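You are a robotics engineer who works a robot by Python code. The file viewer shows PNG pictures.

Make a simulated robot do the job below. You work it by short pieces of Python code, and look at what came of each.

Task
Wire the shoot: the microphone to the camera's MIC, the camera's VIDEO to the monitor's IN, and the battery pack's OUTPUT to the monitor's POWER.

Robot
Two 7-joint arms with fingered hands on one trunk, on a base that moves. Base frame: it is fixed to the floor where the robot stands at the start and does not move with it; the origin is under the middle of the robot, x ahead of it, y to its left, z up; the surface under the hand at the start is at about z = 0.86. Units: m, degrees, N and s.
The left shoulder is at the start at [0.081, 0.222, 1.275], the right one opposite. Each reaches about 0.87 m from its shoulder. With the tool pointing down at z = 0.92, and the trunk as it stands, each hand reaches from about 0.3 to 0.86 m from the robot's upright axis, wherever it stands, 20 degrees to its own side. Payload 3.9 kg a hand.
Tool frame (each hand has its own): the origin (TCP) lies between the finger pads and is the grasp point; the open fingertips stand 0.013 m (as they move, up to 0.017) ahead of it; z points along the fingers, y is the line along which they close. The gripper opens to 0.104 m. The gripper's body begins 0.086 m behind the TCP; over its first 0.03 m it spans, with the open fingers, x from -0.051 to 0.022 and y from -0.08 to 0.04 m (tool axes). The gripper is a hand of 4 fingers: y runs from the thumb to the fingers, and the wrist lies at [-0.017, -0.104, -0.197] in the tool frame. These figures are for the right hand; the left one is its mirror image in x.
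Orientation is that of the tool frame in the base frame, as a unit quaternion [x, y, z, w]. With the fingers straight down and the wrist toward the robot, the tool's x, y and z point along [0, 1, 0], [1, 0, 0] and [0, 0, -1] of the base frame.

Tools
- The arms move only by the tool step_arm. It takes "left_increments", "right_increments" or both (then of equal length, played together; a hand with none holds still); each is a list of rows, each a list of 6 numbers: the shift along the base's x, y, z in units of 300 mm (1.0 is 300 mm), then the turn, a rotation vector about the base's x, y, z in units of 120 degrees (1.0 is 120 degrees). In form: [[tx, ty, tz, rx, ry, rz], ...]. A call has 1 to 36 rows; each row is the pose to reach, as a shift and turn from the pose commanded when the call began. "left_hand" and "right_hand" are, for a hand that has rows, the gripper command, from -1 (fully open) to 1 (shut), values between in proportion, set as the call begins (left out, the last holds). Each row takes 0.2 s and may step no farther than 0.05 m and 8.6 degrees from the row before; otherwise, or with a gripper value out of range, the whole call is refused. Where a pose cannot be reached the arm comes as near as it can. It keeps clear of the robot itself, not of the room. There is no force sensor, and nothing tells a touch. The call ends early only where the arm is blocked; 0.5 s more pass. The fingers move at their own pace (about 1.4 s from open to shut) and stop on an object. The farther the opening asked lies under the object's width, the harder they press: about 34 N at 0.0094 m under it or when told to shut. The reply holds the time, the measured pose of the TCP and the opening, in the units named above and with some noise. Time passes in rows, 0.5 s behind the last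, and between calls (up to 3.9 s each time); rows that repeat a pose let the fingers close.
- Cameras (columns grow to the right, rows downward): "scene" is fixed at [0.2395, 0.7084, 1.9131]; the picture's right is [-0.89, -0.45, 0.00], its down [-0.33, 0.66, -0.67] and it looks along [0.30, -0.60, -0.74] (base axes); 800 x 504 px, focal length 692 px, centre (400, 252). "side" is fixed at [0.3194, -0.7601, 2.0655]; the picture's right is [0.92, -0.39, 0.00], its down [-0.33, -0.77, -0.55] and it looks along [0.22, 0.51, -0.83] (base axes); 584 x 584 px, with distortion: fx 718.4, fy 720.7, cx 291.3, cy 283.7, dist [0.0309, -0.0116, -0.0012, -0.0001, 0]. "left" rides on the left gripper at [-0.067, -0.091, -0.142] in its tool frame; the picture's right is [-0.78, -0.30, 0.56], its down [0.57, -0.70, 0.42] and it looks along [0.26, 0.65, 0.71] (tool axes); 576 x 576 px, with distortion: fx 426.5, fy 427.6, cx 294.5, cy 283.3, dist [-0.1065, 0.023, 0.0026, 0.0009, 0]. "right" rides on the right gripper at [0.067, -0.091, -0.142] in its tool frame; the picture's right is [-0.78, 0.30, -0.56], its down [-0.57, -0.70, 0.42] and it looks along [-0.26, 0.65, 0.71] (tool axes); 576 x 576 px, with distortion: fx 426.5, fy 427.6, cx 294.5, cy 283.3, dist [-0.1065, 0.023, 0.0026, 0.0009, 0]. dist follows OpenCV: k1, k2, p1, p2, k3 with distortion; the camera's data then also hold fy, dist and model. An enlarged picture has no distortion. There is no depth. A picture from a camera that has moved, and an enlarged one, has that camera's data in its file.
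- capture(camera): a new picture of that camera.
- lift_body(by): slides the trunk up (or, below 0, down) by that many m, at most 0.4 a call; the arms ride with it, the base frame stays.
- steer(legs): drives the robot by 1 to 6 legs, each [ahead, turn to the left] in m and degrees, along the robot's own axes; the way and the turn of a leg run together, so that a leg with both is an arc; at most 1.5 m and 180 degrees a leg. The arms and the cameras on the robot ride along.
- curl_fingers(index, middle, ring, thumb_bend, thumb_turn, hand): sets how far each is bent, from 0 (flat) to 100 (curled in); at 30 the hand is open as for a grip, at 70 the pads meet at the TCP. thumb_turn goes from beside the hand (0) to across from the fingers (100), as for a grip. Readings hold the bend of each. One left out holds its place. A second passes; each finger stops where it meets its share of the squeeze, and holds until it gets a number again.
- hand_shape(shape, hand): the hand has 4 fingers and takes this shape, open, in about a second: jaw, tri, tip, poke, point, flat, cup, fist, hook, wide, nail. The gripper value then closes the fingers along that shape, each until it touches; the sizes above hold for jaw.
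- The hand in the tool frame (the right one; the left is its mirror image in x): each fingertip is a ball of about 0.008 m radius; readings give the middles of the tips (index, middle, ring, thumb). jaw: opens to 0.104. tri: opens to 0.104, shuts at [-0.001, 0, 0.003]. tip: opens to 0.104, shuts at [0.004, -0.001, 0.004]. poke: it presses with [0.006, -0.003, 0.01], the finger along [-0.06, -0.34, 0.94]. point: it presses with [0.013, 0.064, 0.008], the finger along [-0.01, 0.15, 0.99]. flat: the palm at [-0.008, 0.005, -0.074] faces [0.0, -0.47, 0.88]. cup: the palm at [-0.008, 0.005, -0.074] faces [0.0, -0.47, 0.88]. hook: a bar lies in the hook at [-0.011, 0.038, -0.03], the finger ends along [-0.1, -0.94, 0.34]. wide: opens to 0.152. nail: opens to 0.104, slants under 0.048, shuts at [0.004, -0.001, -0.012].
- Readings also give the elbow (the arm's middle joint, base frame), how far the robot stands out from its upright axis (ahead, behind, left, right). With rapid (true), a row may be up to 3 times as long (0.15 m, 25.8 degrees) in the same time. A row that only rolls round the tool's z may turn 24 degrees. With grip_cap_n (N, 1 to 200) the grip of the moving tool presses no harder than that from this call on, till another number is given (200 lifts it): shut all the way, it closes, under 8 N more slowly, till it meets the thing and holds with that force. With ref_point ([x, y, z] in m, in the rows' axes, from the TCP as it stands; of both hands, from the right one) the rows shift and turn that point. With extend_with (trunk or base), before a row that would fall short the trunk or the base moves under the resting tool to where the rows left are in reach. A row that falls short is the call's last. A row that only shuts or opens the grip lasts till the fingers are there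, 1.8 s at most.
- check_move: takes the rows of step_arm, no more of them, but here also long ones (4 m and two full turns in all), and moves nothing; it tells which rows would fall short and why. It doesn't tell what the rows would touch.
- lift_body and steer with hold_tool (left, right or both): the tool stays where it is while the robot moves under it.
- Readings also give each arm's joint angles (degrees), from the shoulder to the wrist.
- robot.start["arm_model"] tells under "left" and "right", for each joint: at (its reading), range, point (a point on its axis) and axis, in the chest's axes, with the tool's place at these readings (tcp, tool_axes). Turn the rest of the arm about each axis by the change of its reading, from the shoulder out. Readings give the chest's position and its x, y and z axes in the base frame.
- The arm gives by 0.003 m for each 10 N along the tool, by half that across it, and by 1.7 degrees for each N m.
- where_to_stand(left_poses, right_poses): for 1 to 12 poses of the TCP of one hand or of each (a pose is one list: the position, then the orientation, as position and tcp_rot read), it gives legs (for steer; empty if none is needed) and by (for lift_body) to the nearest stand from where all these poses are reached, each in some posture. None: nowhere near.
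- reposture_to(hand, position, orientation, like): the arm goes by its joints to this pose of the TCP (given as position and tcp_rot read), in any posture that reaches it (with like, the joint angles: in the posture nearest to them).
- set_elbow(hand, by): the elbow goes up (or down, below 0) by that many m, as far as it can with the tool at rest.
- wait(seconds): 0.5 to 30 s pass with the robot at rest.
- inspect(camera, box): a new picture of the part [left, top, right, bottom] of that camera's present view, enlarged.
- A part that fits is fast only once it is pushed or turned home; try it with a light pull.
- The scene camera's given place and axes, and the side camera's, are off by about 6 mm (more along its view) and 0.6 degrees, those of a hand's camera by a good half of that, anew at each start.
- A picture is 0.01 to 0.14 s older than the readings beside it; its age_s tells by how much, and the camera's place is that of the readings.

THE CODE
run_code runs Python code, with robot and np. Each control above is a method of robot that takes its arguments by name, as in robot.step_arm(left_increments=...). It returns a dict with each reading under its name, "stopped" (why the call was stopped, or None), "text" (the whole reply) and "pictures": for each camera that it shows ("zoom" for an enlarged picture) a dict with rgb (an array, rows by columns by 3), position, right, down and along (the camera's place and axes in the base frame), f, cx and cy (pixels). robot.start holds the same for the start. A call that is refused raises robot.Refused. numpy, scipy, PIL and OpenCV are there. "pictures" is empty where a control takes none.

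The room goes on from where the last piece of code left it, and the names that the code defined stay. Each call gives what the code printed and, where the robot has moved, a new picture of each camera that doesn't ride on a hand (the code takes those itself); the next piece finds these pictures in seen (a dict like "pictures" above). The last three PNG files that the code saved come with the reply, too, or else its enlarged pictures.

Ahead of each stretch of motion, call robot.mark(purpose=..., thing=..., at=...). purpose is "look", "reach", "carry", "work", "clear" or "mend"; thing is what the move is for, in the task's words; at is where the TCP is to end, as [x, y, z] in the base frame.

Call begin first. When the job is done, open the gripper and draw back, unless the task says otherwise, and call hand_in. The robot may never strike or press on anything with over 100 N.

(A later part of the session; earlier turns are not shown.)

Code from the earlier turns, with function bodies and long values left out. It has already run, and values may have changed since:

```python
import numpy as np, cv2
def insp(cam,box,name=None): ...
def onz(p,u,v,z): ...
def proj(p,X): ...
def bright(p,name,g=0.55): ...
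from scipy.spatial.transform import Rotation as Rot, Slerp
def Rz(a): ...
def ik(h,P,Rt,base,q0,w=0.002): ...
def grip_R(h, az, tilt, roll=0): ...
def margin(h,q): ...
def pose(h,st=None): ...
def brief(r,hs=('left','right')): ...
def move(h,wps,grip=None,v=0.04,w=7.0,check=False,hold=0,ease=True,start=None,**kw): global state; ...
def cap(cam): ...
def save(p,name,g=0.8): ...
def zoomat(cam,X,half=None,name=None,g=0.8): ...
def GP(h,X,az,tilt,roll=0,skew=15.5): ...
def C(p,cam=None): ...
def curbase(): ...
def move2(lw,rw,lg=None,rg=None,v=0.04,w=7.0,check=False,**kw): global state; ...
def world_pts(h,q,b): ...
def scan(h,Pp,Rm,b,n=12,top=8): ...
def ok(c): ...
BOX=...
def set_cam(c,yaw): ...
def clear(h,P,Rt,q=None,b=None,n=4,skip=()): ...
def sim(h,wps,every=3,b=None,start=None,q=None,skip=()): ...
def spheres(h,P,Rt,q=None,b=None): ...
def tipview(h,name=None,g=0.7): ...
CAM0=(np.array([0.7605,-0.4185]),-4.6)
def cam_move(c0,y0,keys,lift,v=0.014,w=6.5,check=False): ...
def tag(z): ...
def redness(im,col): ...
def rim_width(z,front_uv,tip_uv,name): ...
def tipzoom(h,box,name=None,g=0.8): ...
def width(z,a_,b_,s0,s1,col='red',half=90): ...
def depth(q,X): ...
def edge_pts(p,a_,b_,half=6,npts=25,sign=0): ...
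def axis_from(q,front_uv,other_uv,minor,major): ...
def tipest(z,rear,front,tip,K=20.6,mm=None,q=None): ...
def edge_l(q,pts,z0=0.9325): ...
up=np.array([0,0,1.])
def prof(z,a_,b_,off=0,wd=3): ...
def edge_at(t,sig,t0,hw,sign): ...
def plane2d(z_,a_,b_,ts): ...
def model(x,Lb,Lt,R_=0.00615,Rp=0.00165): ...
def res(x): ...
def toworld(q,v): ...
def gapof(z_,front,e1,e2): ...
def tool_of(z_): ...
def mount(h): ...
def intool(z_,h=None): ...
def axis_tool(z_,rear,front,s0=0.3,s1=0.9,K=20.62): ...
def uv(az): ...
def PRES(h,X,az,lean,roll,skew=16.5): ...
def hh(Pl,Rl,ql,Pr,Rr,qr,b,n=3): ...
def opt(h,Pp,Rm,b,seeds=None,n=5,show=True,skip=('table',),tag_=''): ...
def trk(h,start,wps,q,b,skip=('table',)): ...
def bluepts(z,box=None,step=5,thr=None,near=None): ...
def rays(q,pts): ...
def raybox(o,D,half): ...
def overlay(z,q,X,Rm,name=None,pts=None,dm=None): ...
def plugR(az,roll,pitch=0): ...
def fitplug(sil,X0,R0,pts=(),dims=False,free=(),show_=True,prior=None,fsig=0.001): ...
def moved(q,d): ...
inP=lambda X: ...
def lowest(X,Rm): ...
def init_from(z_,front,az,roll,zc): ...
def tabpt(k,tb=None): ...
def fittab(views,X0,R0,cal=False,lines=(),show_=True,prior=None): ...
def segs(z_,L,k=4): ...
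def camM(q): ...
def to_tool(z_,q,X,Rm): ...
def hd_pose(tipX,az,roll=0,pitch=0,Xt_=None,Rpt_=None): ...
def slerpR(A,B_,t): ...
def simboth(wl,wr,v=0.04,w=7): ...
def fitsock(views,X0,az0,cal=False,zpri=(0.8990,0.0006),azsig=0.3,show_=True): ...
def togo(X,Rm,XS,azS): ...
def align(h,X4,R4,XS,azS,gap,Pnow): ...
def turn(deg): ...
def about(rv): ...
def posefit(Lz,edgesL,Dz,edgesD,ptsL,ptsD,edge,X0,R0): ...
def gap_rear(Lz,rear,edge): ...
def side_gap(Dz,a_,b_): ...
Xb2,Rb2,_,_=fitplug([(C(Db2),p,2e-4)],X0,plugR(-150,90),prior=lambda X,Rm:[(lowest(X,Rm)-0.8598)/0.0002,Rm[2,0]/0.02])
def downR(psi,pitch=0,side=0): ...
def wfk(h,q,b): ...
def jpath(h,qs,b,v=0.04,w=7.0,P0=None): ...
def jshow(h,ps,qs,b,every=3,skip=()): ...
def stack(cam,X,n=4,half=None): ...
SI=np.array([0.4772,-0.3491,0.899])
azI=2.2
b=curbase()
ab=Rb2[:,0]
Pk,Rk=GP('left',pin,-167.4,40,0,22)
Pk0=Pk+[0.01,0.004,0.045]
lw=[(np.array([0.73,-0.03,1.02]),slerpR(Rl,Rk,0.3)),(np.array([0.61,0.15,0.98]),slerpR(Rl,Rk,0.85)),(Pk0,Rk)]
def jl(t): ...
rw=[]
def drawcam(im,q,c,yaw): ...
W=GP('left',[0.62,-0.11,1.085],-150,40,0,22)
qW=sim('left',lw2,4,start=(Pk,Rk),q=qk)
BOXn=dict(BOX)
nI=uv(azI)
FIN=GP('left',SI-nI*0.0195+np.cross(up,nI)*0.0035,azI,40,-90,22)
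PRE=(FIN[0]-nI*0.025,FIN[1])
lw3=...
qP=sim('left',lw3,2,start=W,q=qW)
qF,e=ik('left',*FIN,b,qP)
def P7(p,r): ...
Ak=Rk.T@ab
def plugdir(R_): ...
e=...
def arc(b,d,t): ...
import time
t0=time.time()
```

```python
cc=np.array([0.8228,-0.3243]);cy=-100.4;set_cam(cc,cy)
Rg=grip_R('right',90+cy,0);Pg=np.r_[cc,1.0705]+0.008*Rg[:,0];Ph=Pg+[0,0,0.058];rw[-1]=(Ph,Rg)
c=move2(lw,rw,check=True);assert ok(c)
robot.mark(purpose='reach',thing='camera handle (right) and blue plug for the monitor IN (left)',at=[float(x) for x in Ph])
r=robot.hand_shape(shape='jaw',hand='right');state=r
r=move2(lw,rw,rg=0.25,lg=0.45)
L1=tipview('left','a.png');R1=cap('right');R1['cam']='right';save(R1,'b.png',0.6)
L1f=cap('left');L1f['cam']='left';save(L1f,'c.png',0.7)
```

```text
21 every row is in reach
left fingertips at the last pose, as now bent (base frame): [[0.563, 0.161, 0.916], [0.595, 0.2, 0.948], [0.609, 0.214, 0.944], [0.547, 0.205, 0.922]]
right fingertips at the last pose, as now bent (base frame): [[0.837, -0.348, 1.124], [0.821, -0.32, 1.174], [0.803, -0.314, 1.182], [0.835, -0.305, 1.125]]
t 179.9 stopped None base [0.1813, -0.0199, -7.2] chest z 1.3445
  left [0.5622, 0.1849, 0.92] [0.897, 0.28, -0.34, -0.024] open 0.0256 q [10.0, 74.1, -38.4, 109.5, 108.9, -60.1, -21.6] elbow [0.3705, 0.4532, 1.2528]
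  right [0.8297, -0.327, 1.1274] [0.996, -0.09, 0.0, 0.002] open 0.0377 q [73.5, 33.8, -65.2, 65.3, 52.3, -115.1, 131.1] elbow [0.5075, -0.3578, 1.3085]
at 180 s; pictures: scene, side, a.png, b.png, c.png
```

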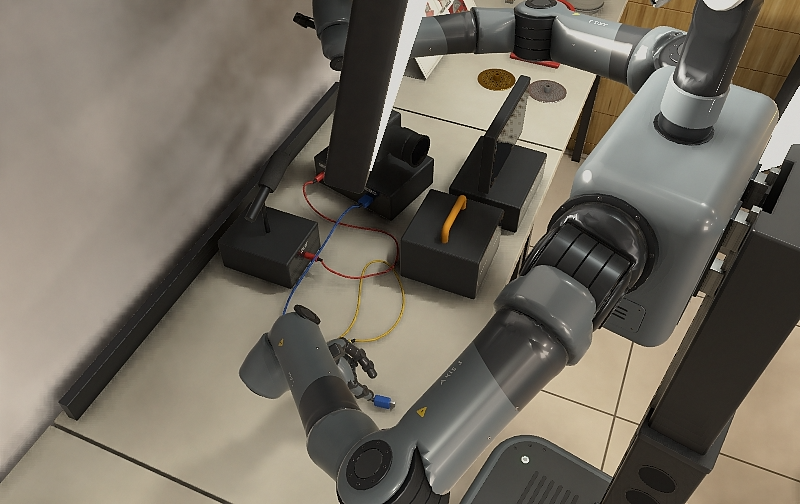

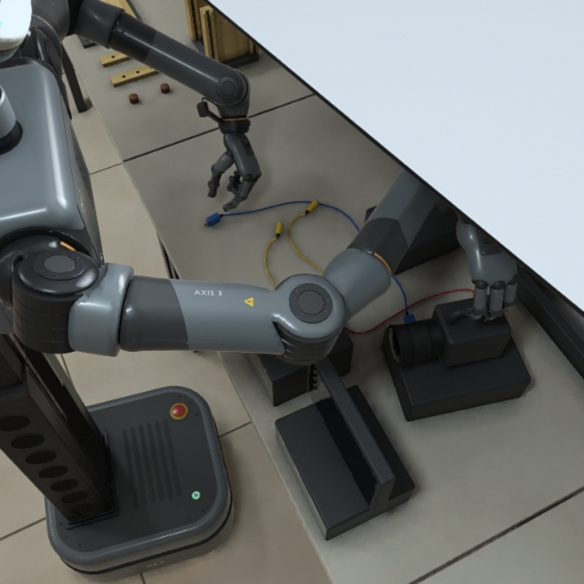

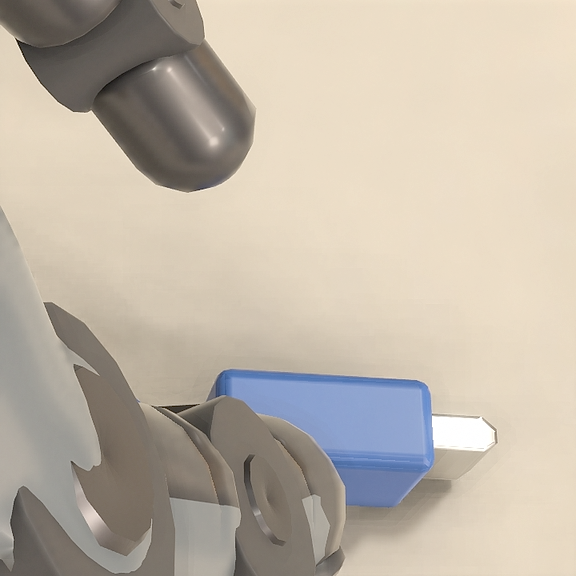

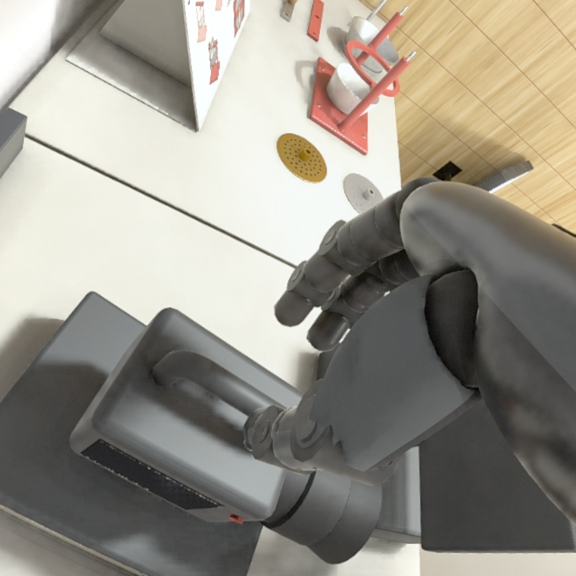

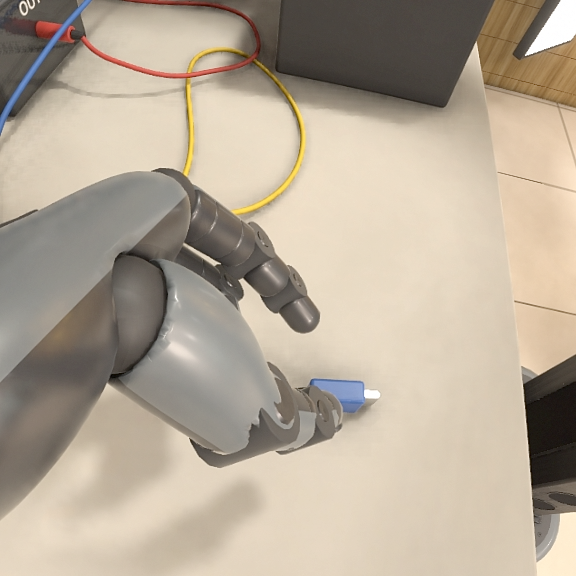

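```python
Sb=zoomat('scene',Xb2);Db=zoomat('side',Xb2)
pL=bluepts(L1,near=(330,420));pL=pL[(pL[:,0]>350)|(pL[:,1]<392)]
pS=bluepts(Sb,box=(290,180,480,330));pD=bluepts(Db,box=(270,200,385,330))
X2,R2,_,sh=fitplug([(C(L1),pL,1e-4),(C(Sb),pS,3e-4),(C(Db),pD,3e-4)],Xb2,Rb2,free=(1,2),prior=lambda X,Rm:(lowest(X,Rm)-0.8597)/0.0004)
overlay(L1,C(L1),X2,R2,'a.png',pL);overlay(Sb,moved(C(Sb),sh[0]),X2,R2,'b.png',pS)
print(state['left_fingertips'],L1['position'],pose('left')[0],Pk0)
```

```text
shoulder [0.5256 0.1754 0.8698] az -167.8 pitch -0.6 roll 90.2 dims [27.5545 20.2664 11.3197  1.021 ] inliers [0.91, 0.88, 0.86] shifts [-1.  -0.7  0.2 -0.2  0.1  0.1]
[[-0.0091, 0.0216, 0.0033], [0.0113, -0.0028, -0.0461], [0.0299, -0.0069, -0.0535], [-0.0006, -0.0227, 0.0023]] [0.5666 0.2471 1.0884] [0.5622 0.1849 0.92  ] [0.5596 0.1852 0.9188]
at 180 s; pictures: a.png, b.png
```

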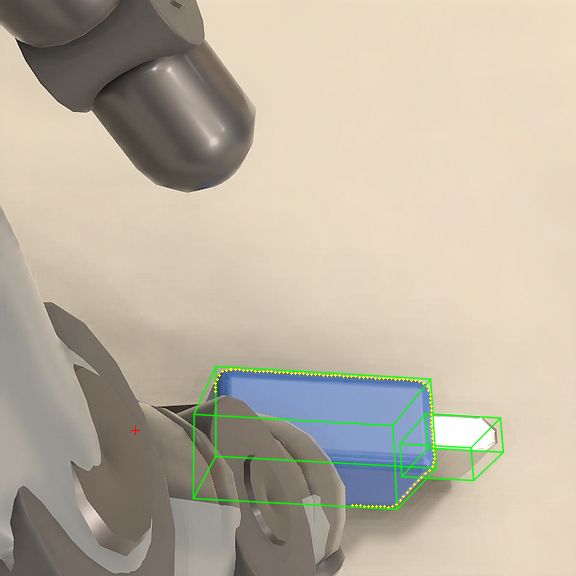

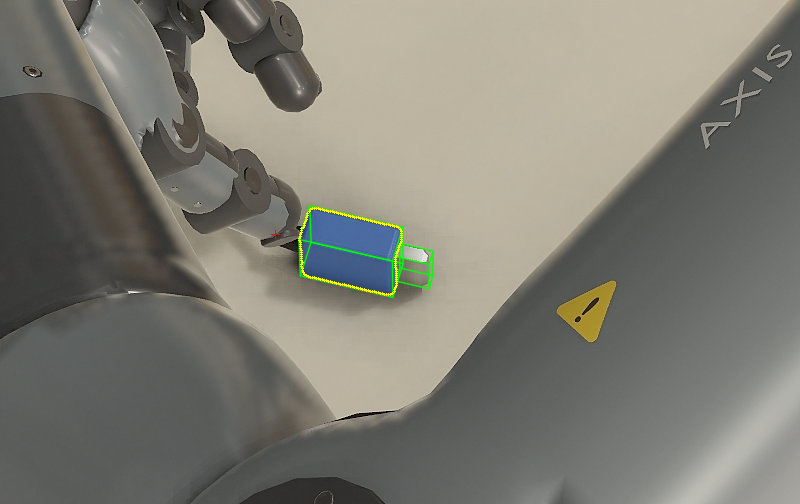

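```python
Xb2,Rb2=X2,R2;ab=Rb2[:,0]
for tl,zz in((40,0.8735),(37,0.8712),(35,0.8705)):
    pin=Xb2-ab*0.0195;pin[2]=zz;Pk,Rk=GP('left',pin,-167.8,tl,0,22);print(tl,zz,clear('left',Pk,Rk,None,None,2))
TL=36;pin=Xb2-ab*0.0195;pin[2]=0.8712;Pk,Rk=GP('left',pin,-167.8,TL,0,22)
wp=[(Pk+[0.002,0.001,0.018],Rk),(Pk,Rk)]
c=move('left',wp,check=True);assert ok(c)
robot.mark(purpose='reach',thing='blue plug for the monitor IN',at=[float(x) for x in Pk])
r=move('left',wp,v=0.016)
L2=tipview('left');overlay(L2,C(L2),Xb2,Rb2,'a.png');Db=zoomat('side',Xb2,name='b.png');print(Pk)
Pl,Rl=pose('left');ft=np.array(state['left_fingertips']);print('tips in plug frame',np.round((Pl+ft[[0,3]]@Rl.T-Xb2)@Rb2*1e3,1))
```

```text
40 0.8735 [(0.001, 'ringpip', 'table'), (0.027, 'idxpip', 'table')]
37 0.8712 [(0.002, 'ringpip', 'table'), (0.026, 'idxpip', 'table')]
35 0.8705 [(0.004, 'ringpip', 'table'), (0.027, 'idxpip', 'table')]
2 rows: every row is in reach
left fingertips at the last pose, as now bent (base frame): [[0.55, 0.159, 0.868], [0.58, 0.195, 0.902], [0.595, 0.21, 0.899], [0.535, 0.2, 0.873]]
t 181.3 stopped None base [0.1813, -0.0199, -7.2] chest z 1.3447
  left [0.5485, 0.1816, 0.8728] [0.909, 0.279, -0.31, -0.026] open 0.0255 q [7.6, 70.7, -41.9, 108.4, 101.8, -54.5, -23.9] elbow [0.3656, 0.4477, 1.2358]
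[0.5494 0.1816 0.8719]
tips in plug frame [[-21.4   0.3 -22.3]
 [-15.1   6.3  22. ]]
at 181 s; pictures: scene, side, a.png, b.png
```

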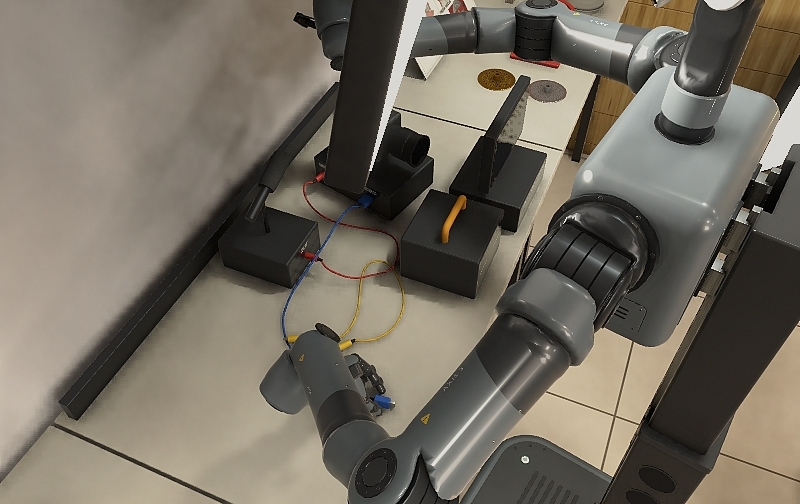

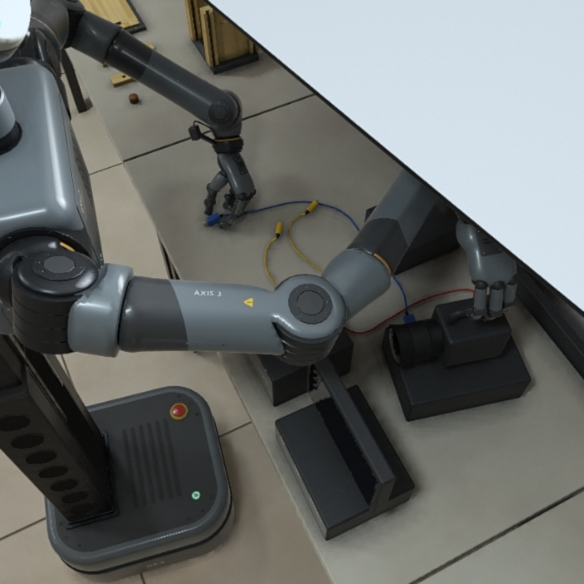

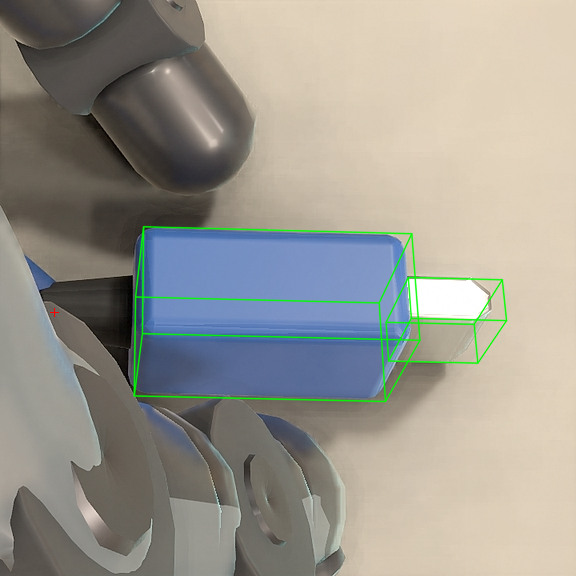

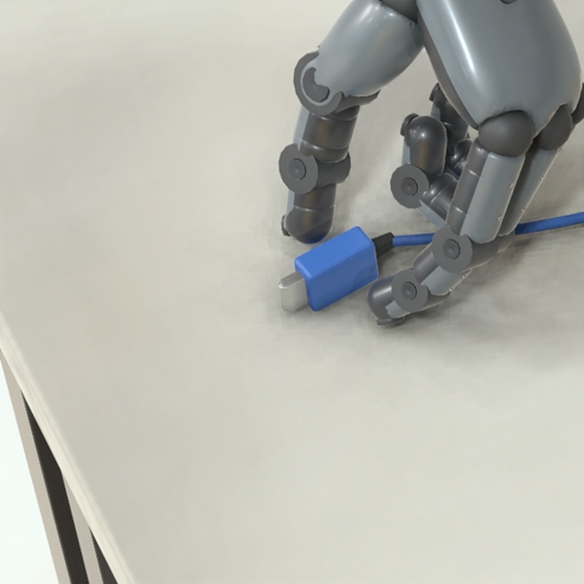

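```python
r=robot.step_arm(left_increments=[[0]*6],left_hand=1,grip_cap_n=18);state=r;brief(r,('left',));print(r['left_fingertips'])
L3=tipview('left');overlay(L3,C(L3),Xb2,Rb2,'a.png');Db=zoomat('side',Xb2,name='b.png')
Pl,Rl=pose('left');ft=np.array(state['left_fingertips']);print('tips in plug frame',np.round((Pl+ft[[0,3]]@Rl.T-Xb2)@Rb2*1e3,1))
Dy=zoomat('side',[0.70,0.12,0.87],60,'c.png')
```

```text
t 182.8 stopped None base [0.1813, -0.0198, -7.2] chest z 1.3445
  left [0.5491, 0.1807, 0.8734] [0.909, 0.278, -0.309, -0.028] open 0.0048 q [7.5, 70.7, -42.0, 108.5, 101.6, -54.5, -23.7] elbow [0.362, 0.4502, 1.2352]
[[-0.0083, 0.0113, 0.004], [0.0115, -0.0026, -0.051], [0.0307, -0.0066, -0.058], [0.0019, -0.0115, 0.0028]]
tips in plug frame [[-18.9   2.1 -13.4]
 [-20.4   2.7  11.6]]
at 183 s; pictures: scene, side, a.png, b.png, c.png
```

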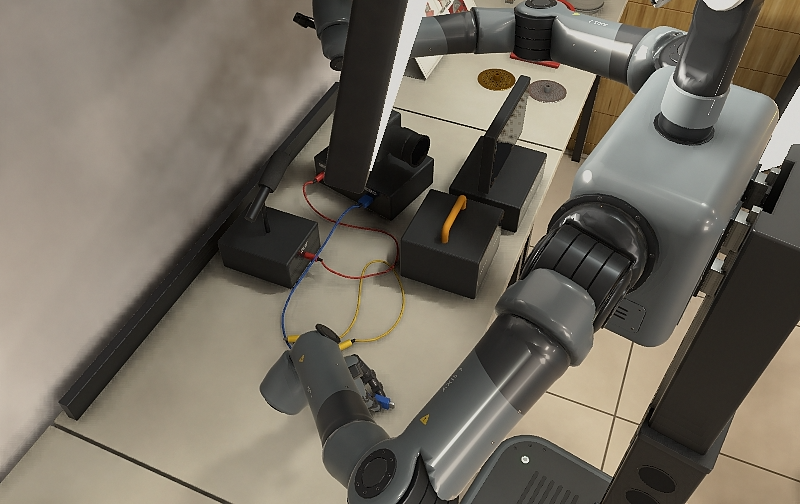

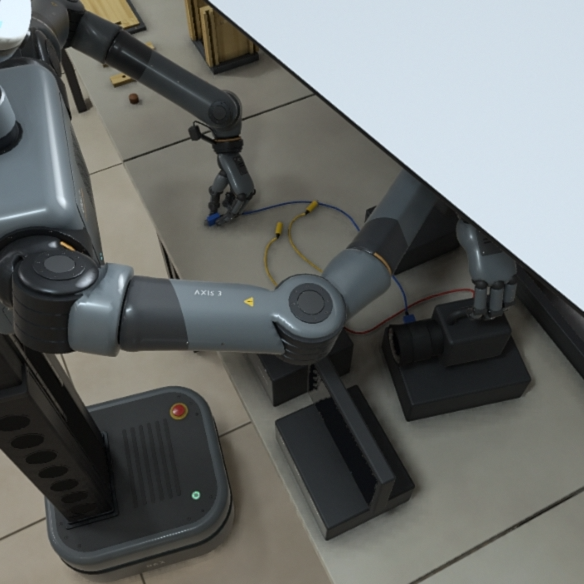

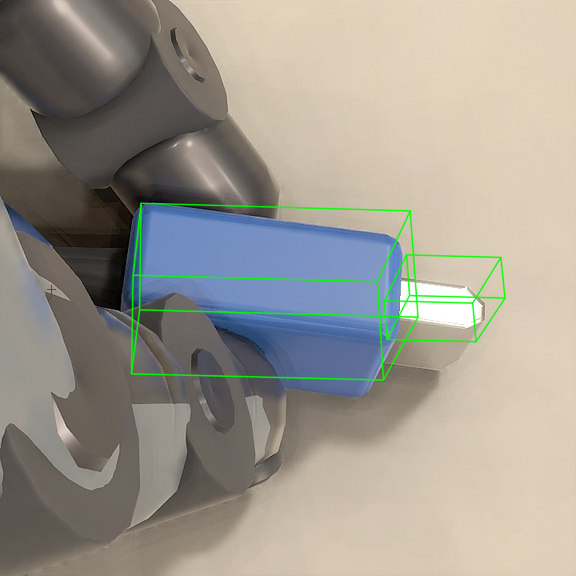

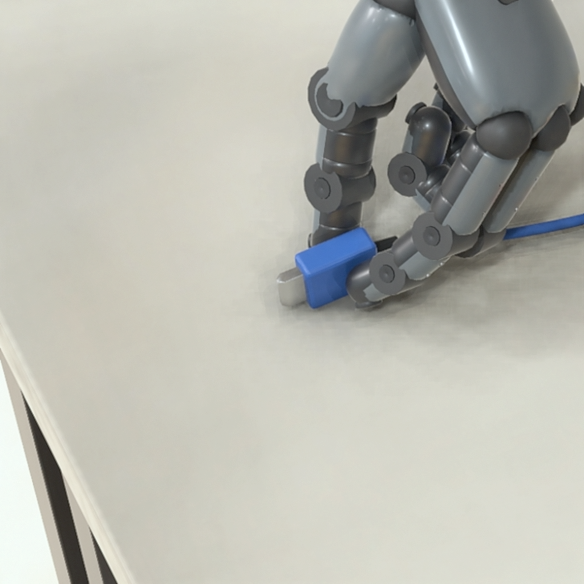

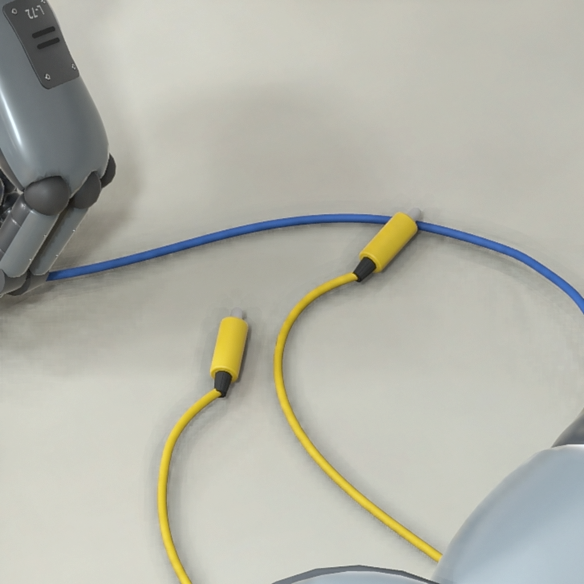

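```python
Pl,Rl=pose('left')
W=GP('left',[0.625,-0.11,1.075],-172,TL,0,22)
wp=[(Pl+[0.002,0.002,0.012],Rl),(Pl+[0.045,0.035,0.05],Rl),(np.array([0.655,0.19,1.03]),Rz(10)@Rl),(np.array([0.655,0.05,1.09]),Rz(8)@Rl),W]
qW=sim('left',wp,3);c=move('left',wp,check=True);assert ok(c)
print(hh(*W,qW,*pose('right'),np.array(state['right_joint angles']),curbase()))
print(hh(*W,qW,Pg,Rg,np.array(state['right_joint angles']),curbase()))
robot.mark(purpose='carry',thing='blue plug for the monitor IN',at=[float(x) for x in W[0]])
r=move('left',wp,v=0.028)
L4=tipview('left','a.png');L4f=cap('left');save(L4f,'b.png',0.7)
```

```text
0 [  8  73 -40 110 103 -56 -23] 0.0 elb [0.36 0.45 1.24] [(0.022, 'ringpip', 'table'), (0.046, 'idxpip', 'table'), (0.061, 'ringk', 'table')]
3 [ 16  76 -34 105 112 -65 -20] 0.0 elb [0.39 0.45 1.27] [(0.099, 'ringpip', 'table'), (0.122, 'idxpip', 'table'), (0.137, 'ringk', 'table')]
6 [ 23  79 -31 112 113 -65  -3] 0.0 elb [0.4  0.45 1.3 ] [(0.189, 'ringpip', 'table'), (0.201, 'ringpip', 'mic'), (0.204, 'idxpip', 'mic')]
9 [ 36  68 -38 117 102 -66  15] 0.0 elb [0.45 0.42 1.27] [(0.162, 'ringk', 'boom1'), (0.174, 'ringk', 'boom2'), (0.177, 'ringpip', 'boom1')]
12 [ 47  50 -49 112  93 -68  20] 0.0 elb [0.51 0.34 1.24] [(0.119, 'ringpip', 'bat'), (0.127, 'idxpip', 'bath'), (0.131, 'idxpip', 'bat')]
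14 [ 50  44 -52 108  91 -68  21] 0.0 elb [0.53 0.31 1.23] [(0.104, 'ringpip', 'bat'), (0.11, 'idxpip', 'bath'), (0.118, 'ringpip', 'bath')]
15 rows: every row is in reach
left fingertips at the last pose, as now bent (base frame): [[0.625, -0.121, 1.072], [0.665, -0.096, 1.109], [0.68, -0.082, 1.105], [0.623, -0.097, 1.072]]
[(0.112, 'wrist', 'j6'), (0.118, 'flange', 'j6'), (0.124, 'knuck', 'fore0.85')]
[(0.112, 'wrist', 'j6'), (0.118, 'flange', 'j6'), (0.124, 'knuck', 'fore0.85')]
t 187.4 stopped None base [0.1813, -0.0199, -7.2] chest z 1.3426
  left [0.6294, -0.1076, 1.0726] [0.918, 0.248, -0.307, -0.038] open 0.0033 q [50.2, 44.4, -52.8, 109.3, 90.8, -67.2, 21.6] elbow [0.5303, 0.3126, 1.2322]
at 187 s; pictures: scene, side, a.png, b.png
```

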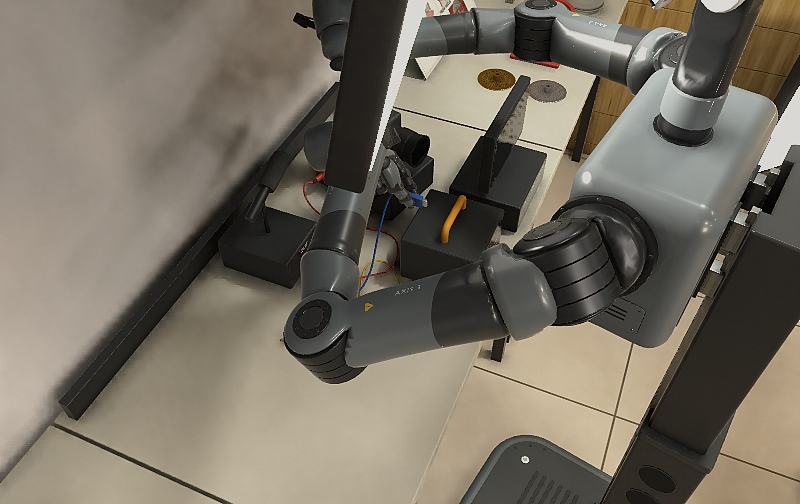

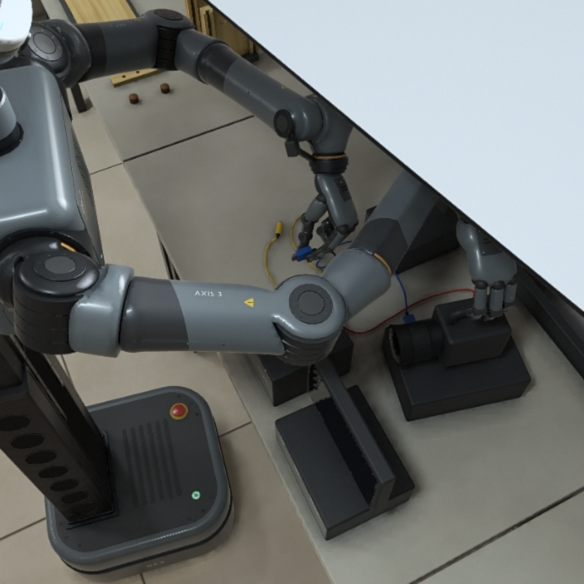

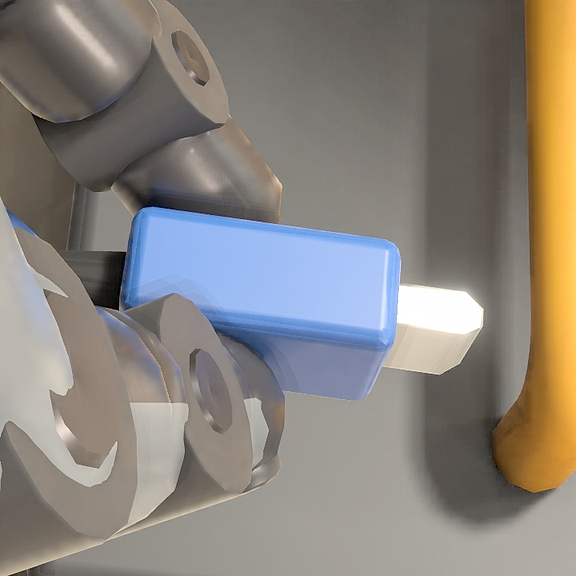

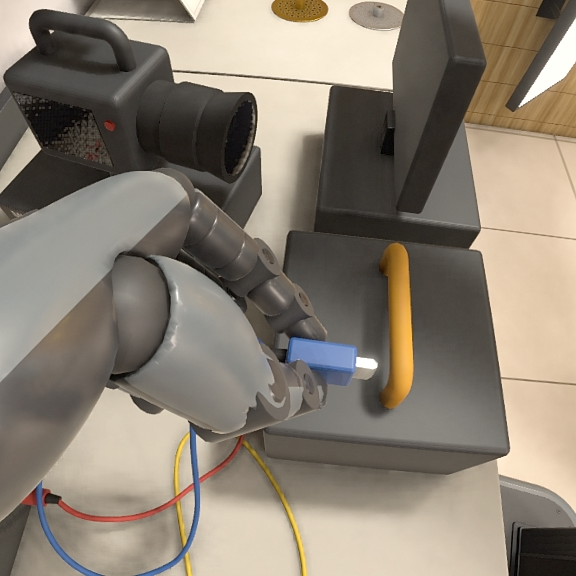

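```python
wp=[(Pg,Rg)]
c=move('right',wp,check=True);assert ok(c)
robot.mark(purpose='reach',thing='camera handle (to put the camera back)',at=[float(x) for x in Pg])
r=move('right',wp,v=0.018)
R2_=cap('right');save(R2_,'a.png',0.6);Dy=zoomat('side',Pg,name='b.png',g=0.6);Lh=zoomat('left',Pg,70,name='c.png',g=0.6)
CB=(np.array([0.797,-0.412]),-9.0)
rows,pe=cam_move(cc,cy,[((0.816,-0.368),-60),CB],0.029)
c=robot.check_move(right_increments=rows);print(len(rows),c['text'],pe)
```

```text
2 rows: every row is in reach
right fingertips at the last pose, as now bent (base frame): [[0.835, -0.354, 1.066], [0.815, -0.35, 1.066], [0.794, -0.347, 1.069], [0.836, -0.298, 1.067]]
t 188.7 stopped None base [0.1813, -0.0199, -7.2] chest z 1.3426
  right [0.8299, -0.3261, 1.0699] [0.996, -0.09, 0.0, 0.003] open 0.0377 q [69.5, 31.0, -66.9, 62.1, 49.8, -110.2, 132.3] elbow [0.5043, -0.3491, 1.2827]
23 every row is in reach
right fingertips at the last pose, as now bent (base frame): [[0.828, -0.4, 1.066], [0.824, -0.42, 1.066], [0.822, -0.44, 1.069], [0.772, -0.4, 1.067]] [ 0.7986 -0.4049  1.0699]
at 189 s; pictures: scene, side, a.png, b.png, c.png
```

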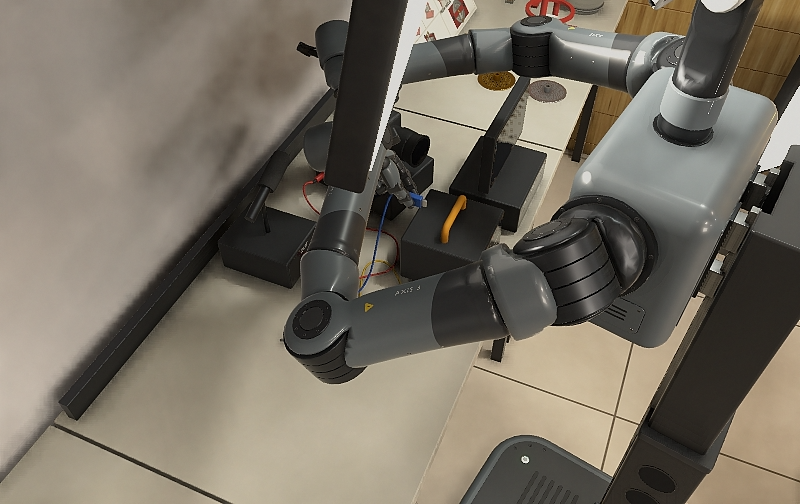

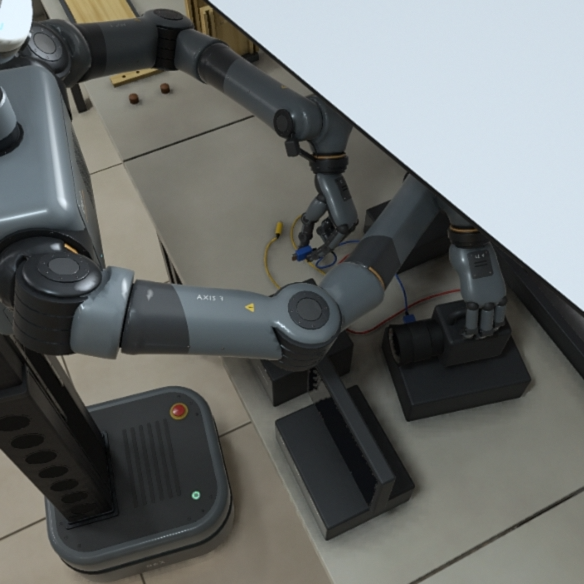

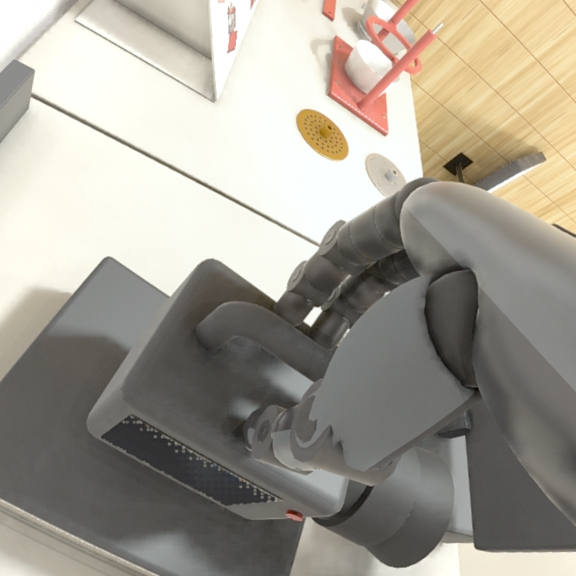

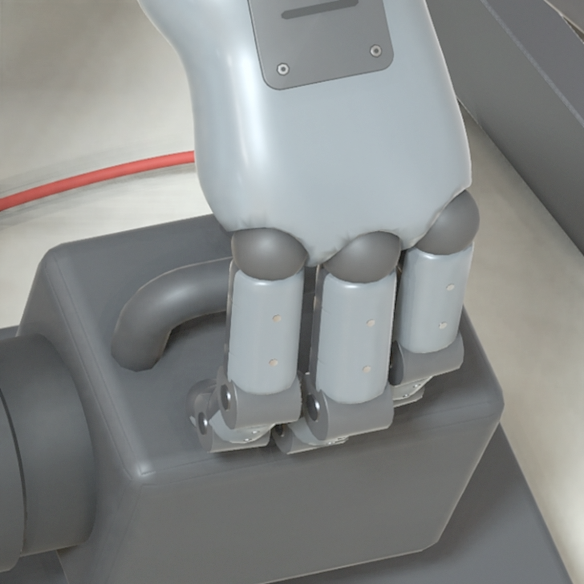

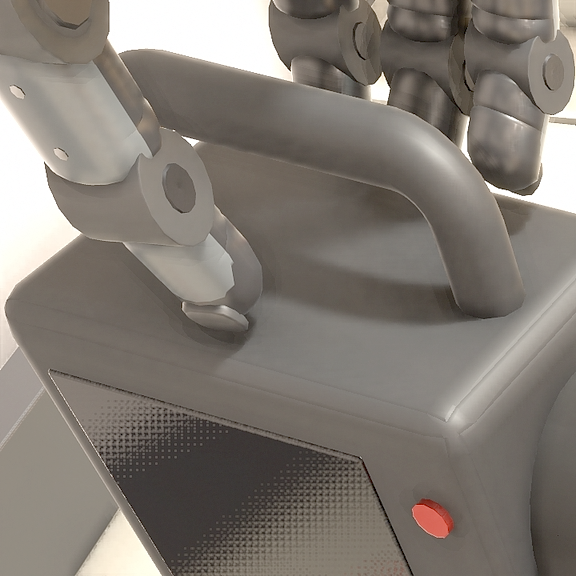

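```python
r=robot.step_arm(right_increments=[[0]*6],right_hand=1,grip_cap_n=200);state=r;brief(r);print(r['right_fingertips'])
tips=np.array(r['right_fingertips']);gap=tips[0,1]-tips[3,1];print('tip gap',gap)
assert gap<0.03
rows,pe=cam_move(cc,cy,[((0.816,-0.368),-60),CB],0.029)
c=robot.check_move(right_increments=rows);assert ok(c)
robot.mark(purpose='carry',thing='camera (back to its place)',at=[float(x) for x in pe])
r=robot.step_arm(right_increments=rows);state=r;brief(r);print(r['right_fingertips'])
L5=cap('left');L5['cam']='left';save(L5,'a.png',0.7);Dx=insp('side',[360,310,560,510]);Dx['cam']='side';bright(Dx,'b.png',0.6);Sx=zoomat('scene',[0.72,-0.38,0.92],90,'c.png',0.6)
```

```text
t 190.6 stopped None base [0.1813, -0.0199, -7.2] chest z 1.3424
  left [0.63, -0.1065, 1.0727] [0.917, 0.249, -0.308, -0.037] open 0.0031 q [50.2, 44.4, -52.7, 109.4, 90.8, -67.1, 21.6] elbow [0.532, 0.3118, 1.2343]
  right [0.8299, -0.3251, 1.0679] [0.996, -0.089, -0.001, 0.002] open 0.0 q [69.5, 31.0, -66.9, 62.1, 49.8, -110.2, 132.3] elbow [0.5043, -0.3491, 1.2827]
[[0.0073, 0.0046, 0.0029], [-0.0119, 0.0018, 0.0038], [-0.0297, 0.0085, -0.0005], [-0.0005, -0.007, 0.0019]]
tip gap 0.0116
t 195.7 stopped None base [0.1812, -0.0198, -7.1] chest z 1.3438
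  left [0.6321, -0.108, 1.0718] [0.917, 0.249, -0.309, -0.038] open 0.0048 q [50.0, 44.4, -52.9, 109.3, 90.6, -67.0, 21.5] elbow [0.5304, 0.3128, 1.2345]
  right [0.8032, -0.4042, 1.0703] [0.759, 0.652, -0.003, -0.005] open 0.0 q [54.7, 73.9, -66.7, 101.1, 53.6, -50.2, 54.9] elbow [0.3611, -0.5143, 1.3277]
[[0.0074, 0.0054, 0.0032], [-0.0117, 0.001, 0.0033], [-0.0305, 0.0078, -0.0004], [-0.0001, -0.0056, 0.0008]]
at 196 s; pictures: scene, side, a.png, b.png, c.png
```

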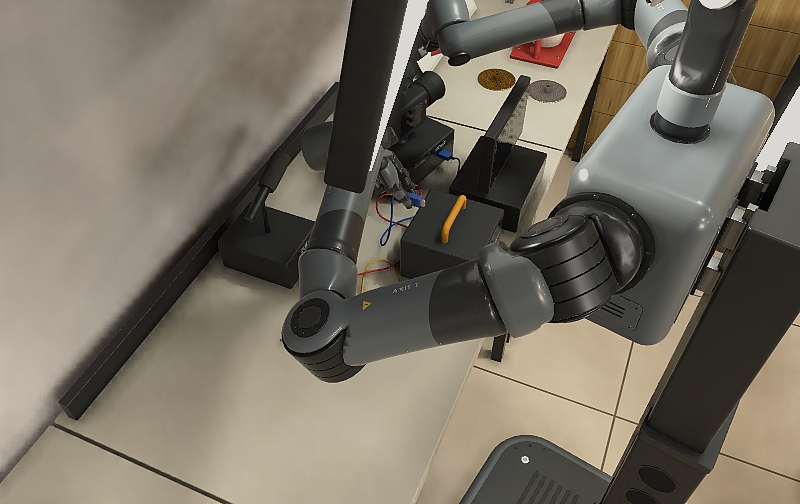

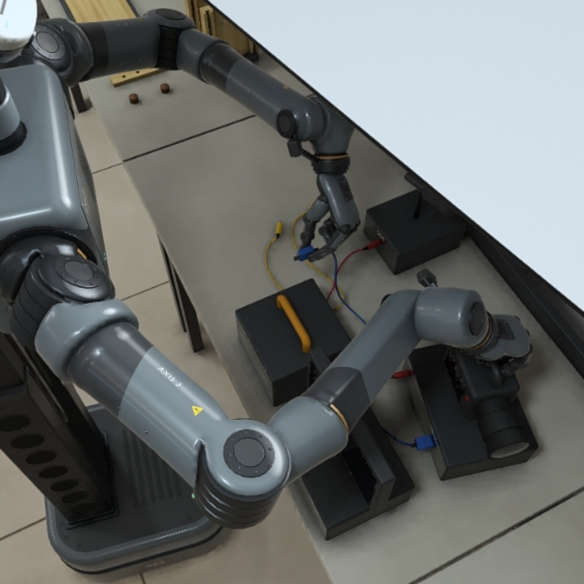

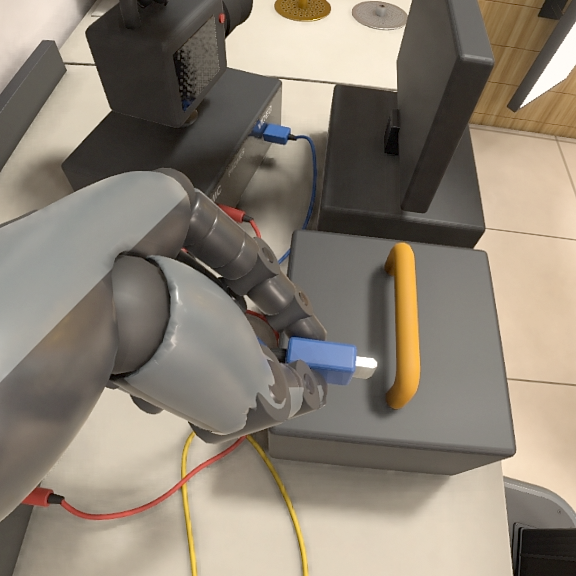

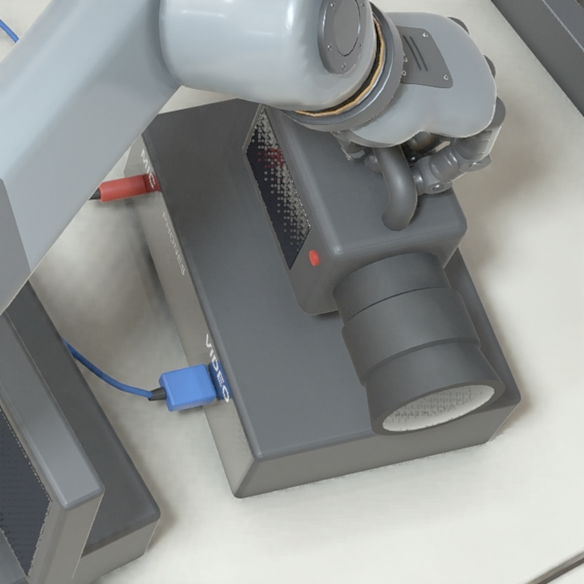

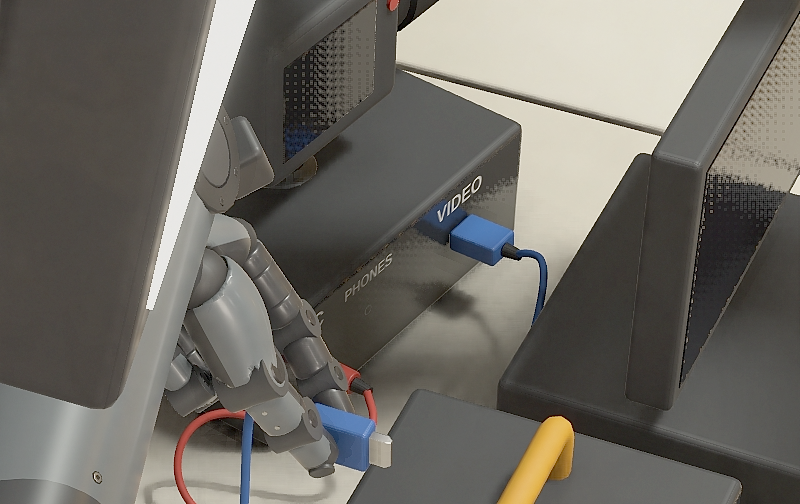

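```python
A_=onz(C(Dx),256,459,0.933);B_=onz(C(Dx),521,399,0.933);A2=onz(C(Dx),236,497,0.86);E_=onz(C(Dx),141,141,0.933)
yaw=np.degrees(np.arctan2(*(B_-A_)[1::-1]));yaw2=np.degrees(np.arctan2(*(E_-A_)[1::-1]))-90
cen=(B_+E_)[:2]/2;print(A_,A2,B_,E_,yaw,yaw2,cen,CAM0,np.linalg.norm(cen-np.array(CAM0[0])))
Sx=zoomat('scene',[0.70,-0.18,0.9],67,'a.png',0.6);Dz=zoomat('side',[0.70,-0.12,0.92],60,'b.png',0.6)
```

```text
[ 0.7042 -0.4993  0.933 ] [ 0.707  -0.4976  0.86  ] [ 0.8585 -0.5276  0.933 ] [ 0.7393 -0.3     0.933 ] -10.369353934737866 -9.983102691134334 [ 0.7989 -0.4138] (array([ 0.7605, -0.4185]), -4.6) 0.03872838222157641
at 196 s; pictures: a.png, b.png
```

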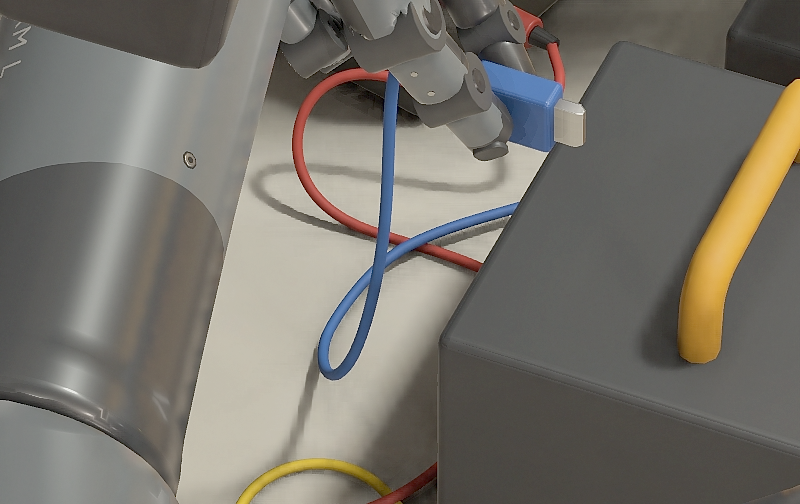

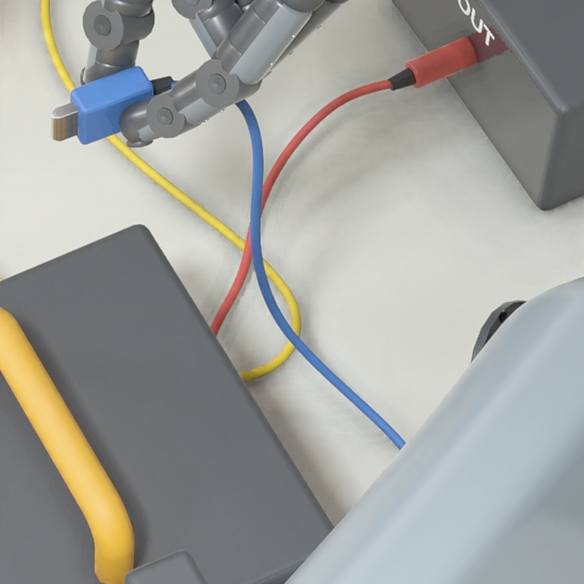

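```python
CAM3=(cen,-10.2);set_cam(cen,-10.2)
L4=tipview('left');Pl,Rl=pose('left')
X0=Pl+Rl@(Rk.T@(Xb2-Pk));R0=Rl@Rk.T@Rz(-6)@Rb2
Sb=zoomat('scene',X0);Db=zoomat('side',X0)
pL=bluepts(L4,near=(280,270));pL=pL[(pL[:,0]>290)|(pL[:,1]<300)]
uS=proj(C(Sb),X0-R0[:,0]*0.008);uD=proj(C(Db),X0-R0[:,0]*0.008)
pS=bluepts(Sb,near=uS);pD=bluepts(Db,near=uD)
X4,R4,_,sh=fitplug([(C(L4),pL,1e-4),(C(Sb),pS,3e-4),(C(Db),pD,3e-4)],X0,R0,free=(1,2))
overlay(L4,C(L4),X4,R4,'a.png',pL);overlay(Sb,moved(C(Sb),sh[0]),X4,R4,'b.png',pS);overlay(Db,moved(C(Db),sh[1]),X4,R4,'c.png',pD)
Xt,Rpt=to_tool(L4,C(L4),X4,R4);ft=np.array(state['left_fingertips']);print(Xt,Rpt,'tips in plug frame',np.round((ft[[0,3]]-Xt)@Rpt*1e3,1))
```

```text
shoulder [ 0.6093 -0.1096  1.0691] az -178.4 pitch -1.2 roll 91.1 dims [27.5545 20.2664 11.3197  1.021 ] inliers [0.74, 0.52, 0.52] shifts [-0.3 -0.4  0.5 -0.3  0.2 -0. ]
[-0.0157 -0.007   0.016 ] [[-0.6871 -0.5523  0.4721]
 [-0.4034 -0.2503 -0.8801]
 [ 0.6043 -0.7952 -0.0508]] tips in plug frame [[-19.8   0.8 -12. ]
 [-18.2   1.9  13. ]]
at 196 s; pictures: a.png, b.png, c.png
```

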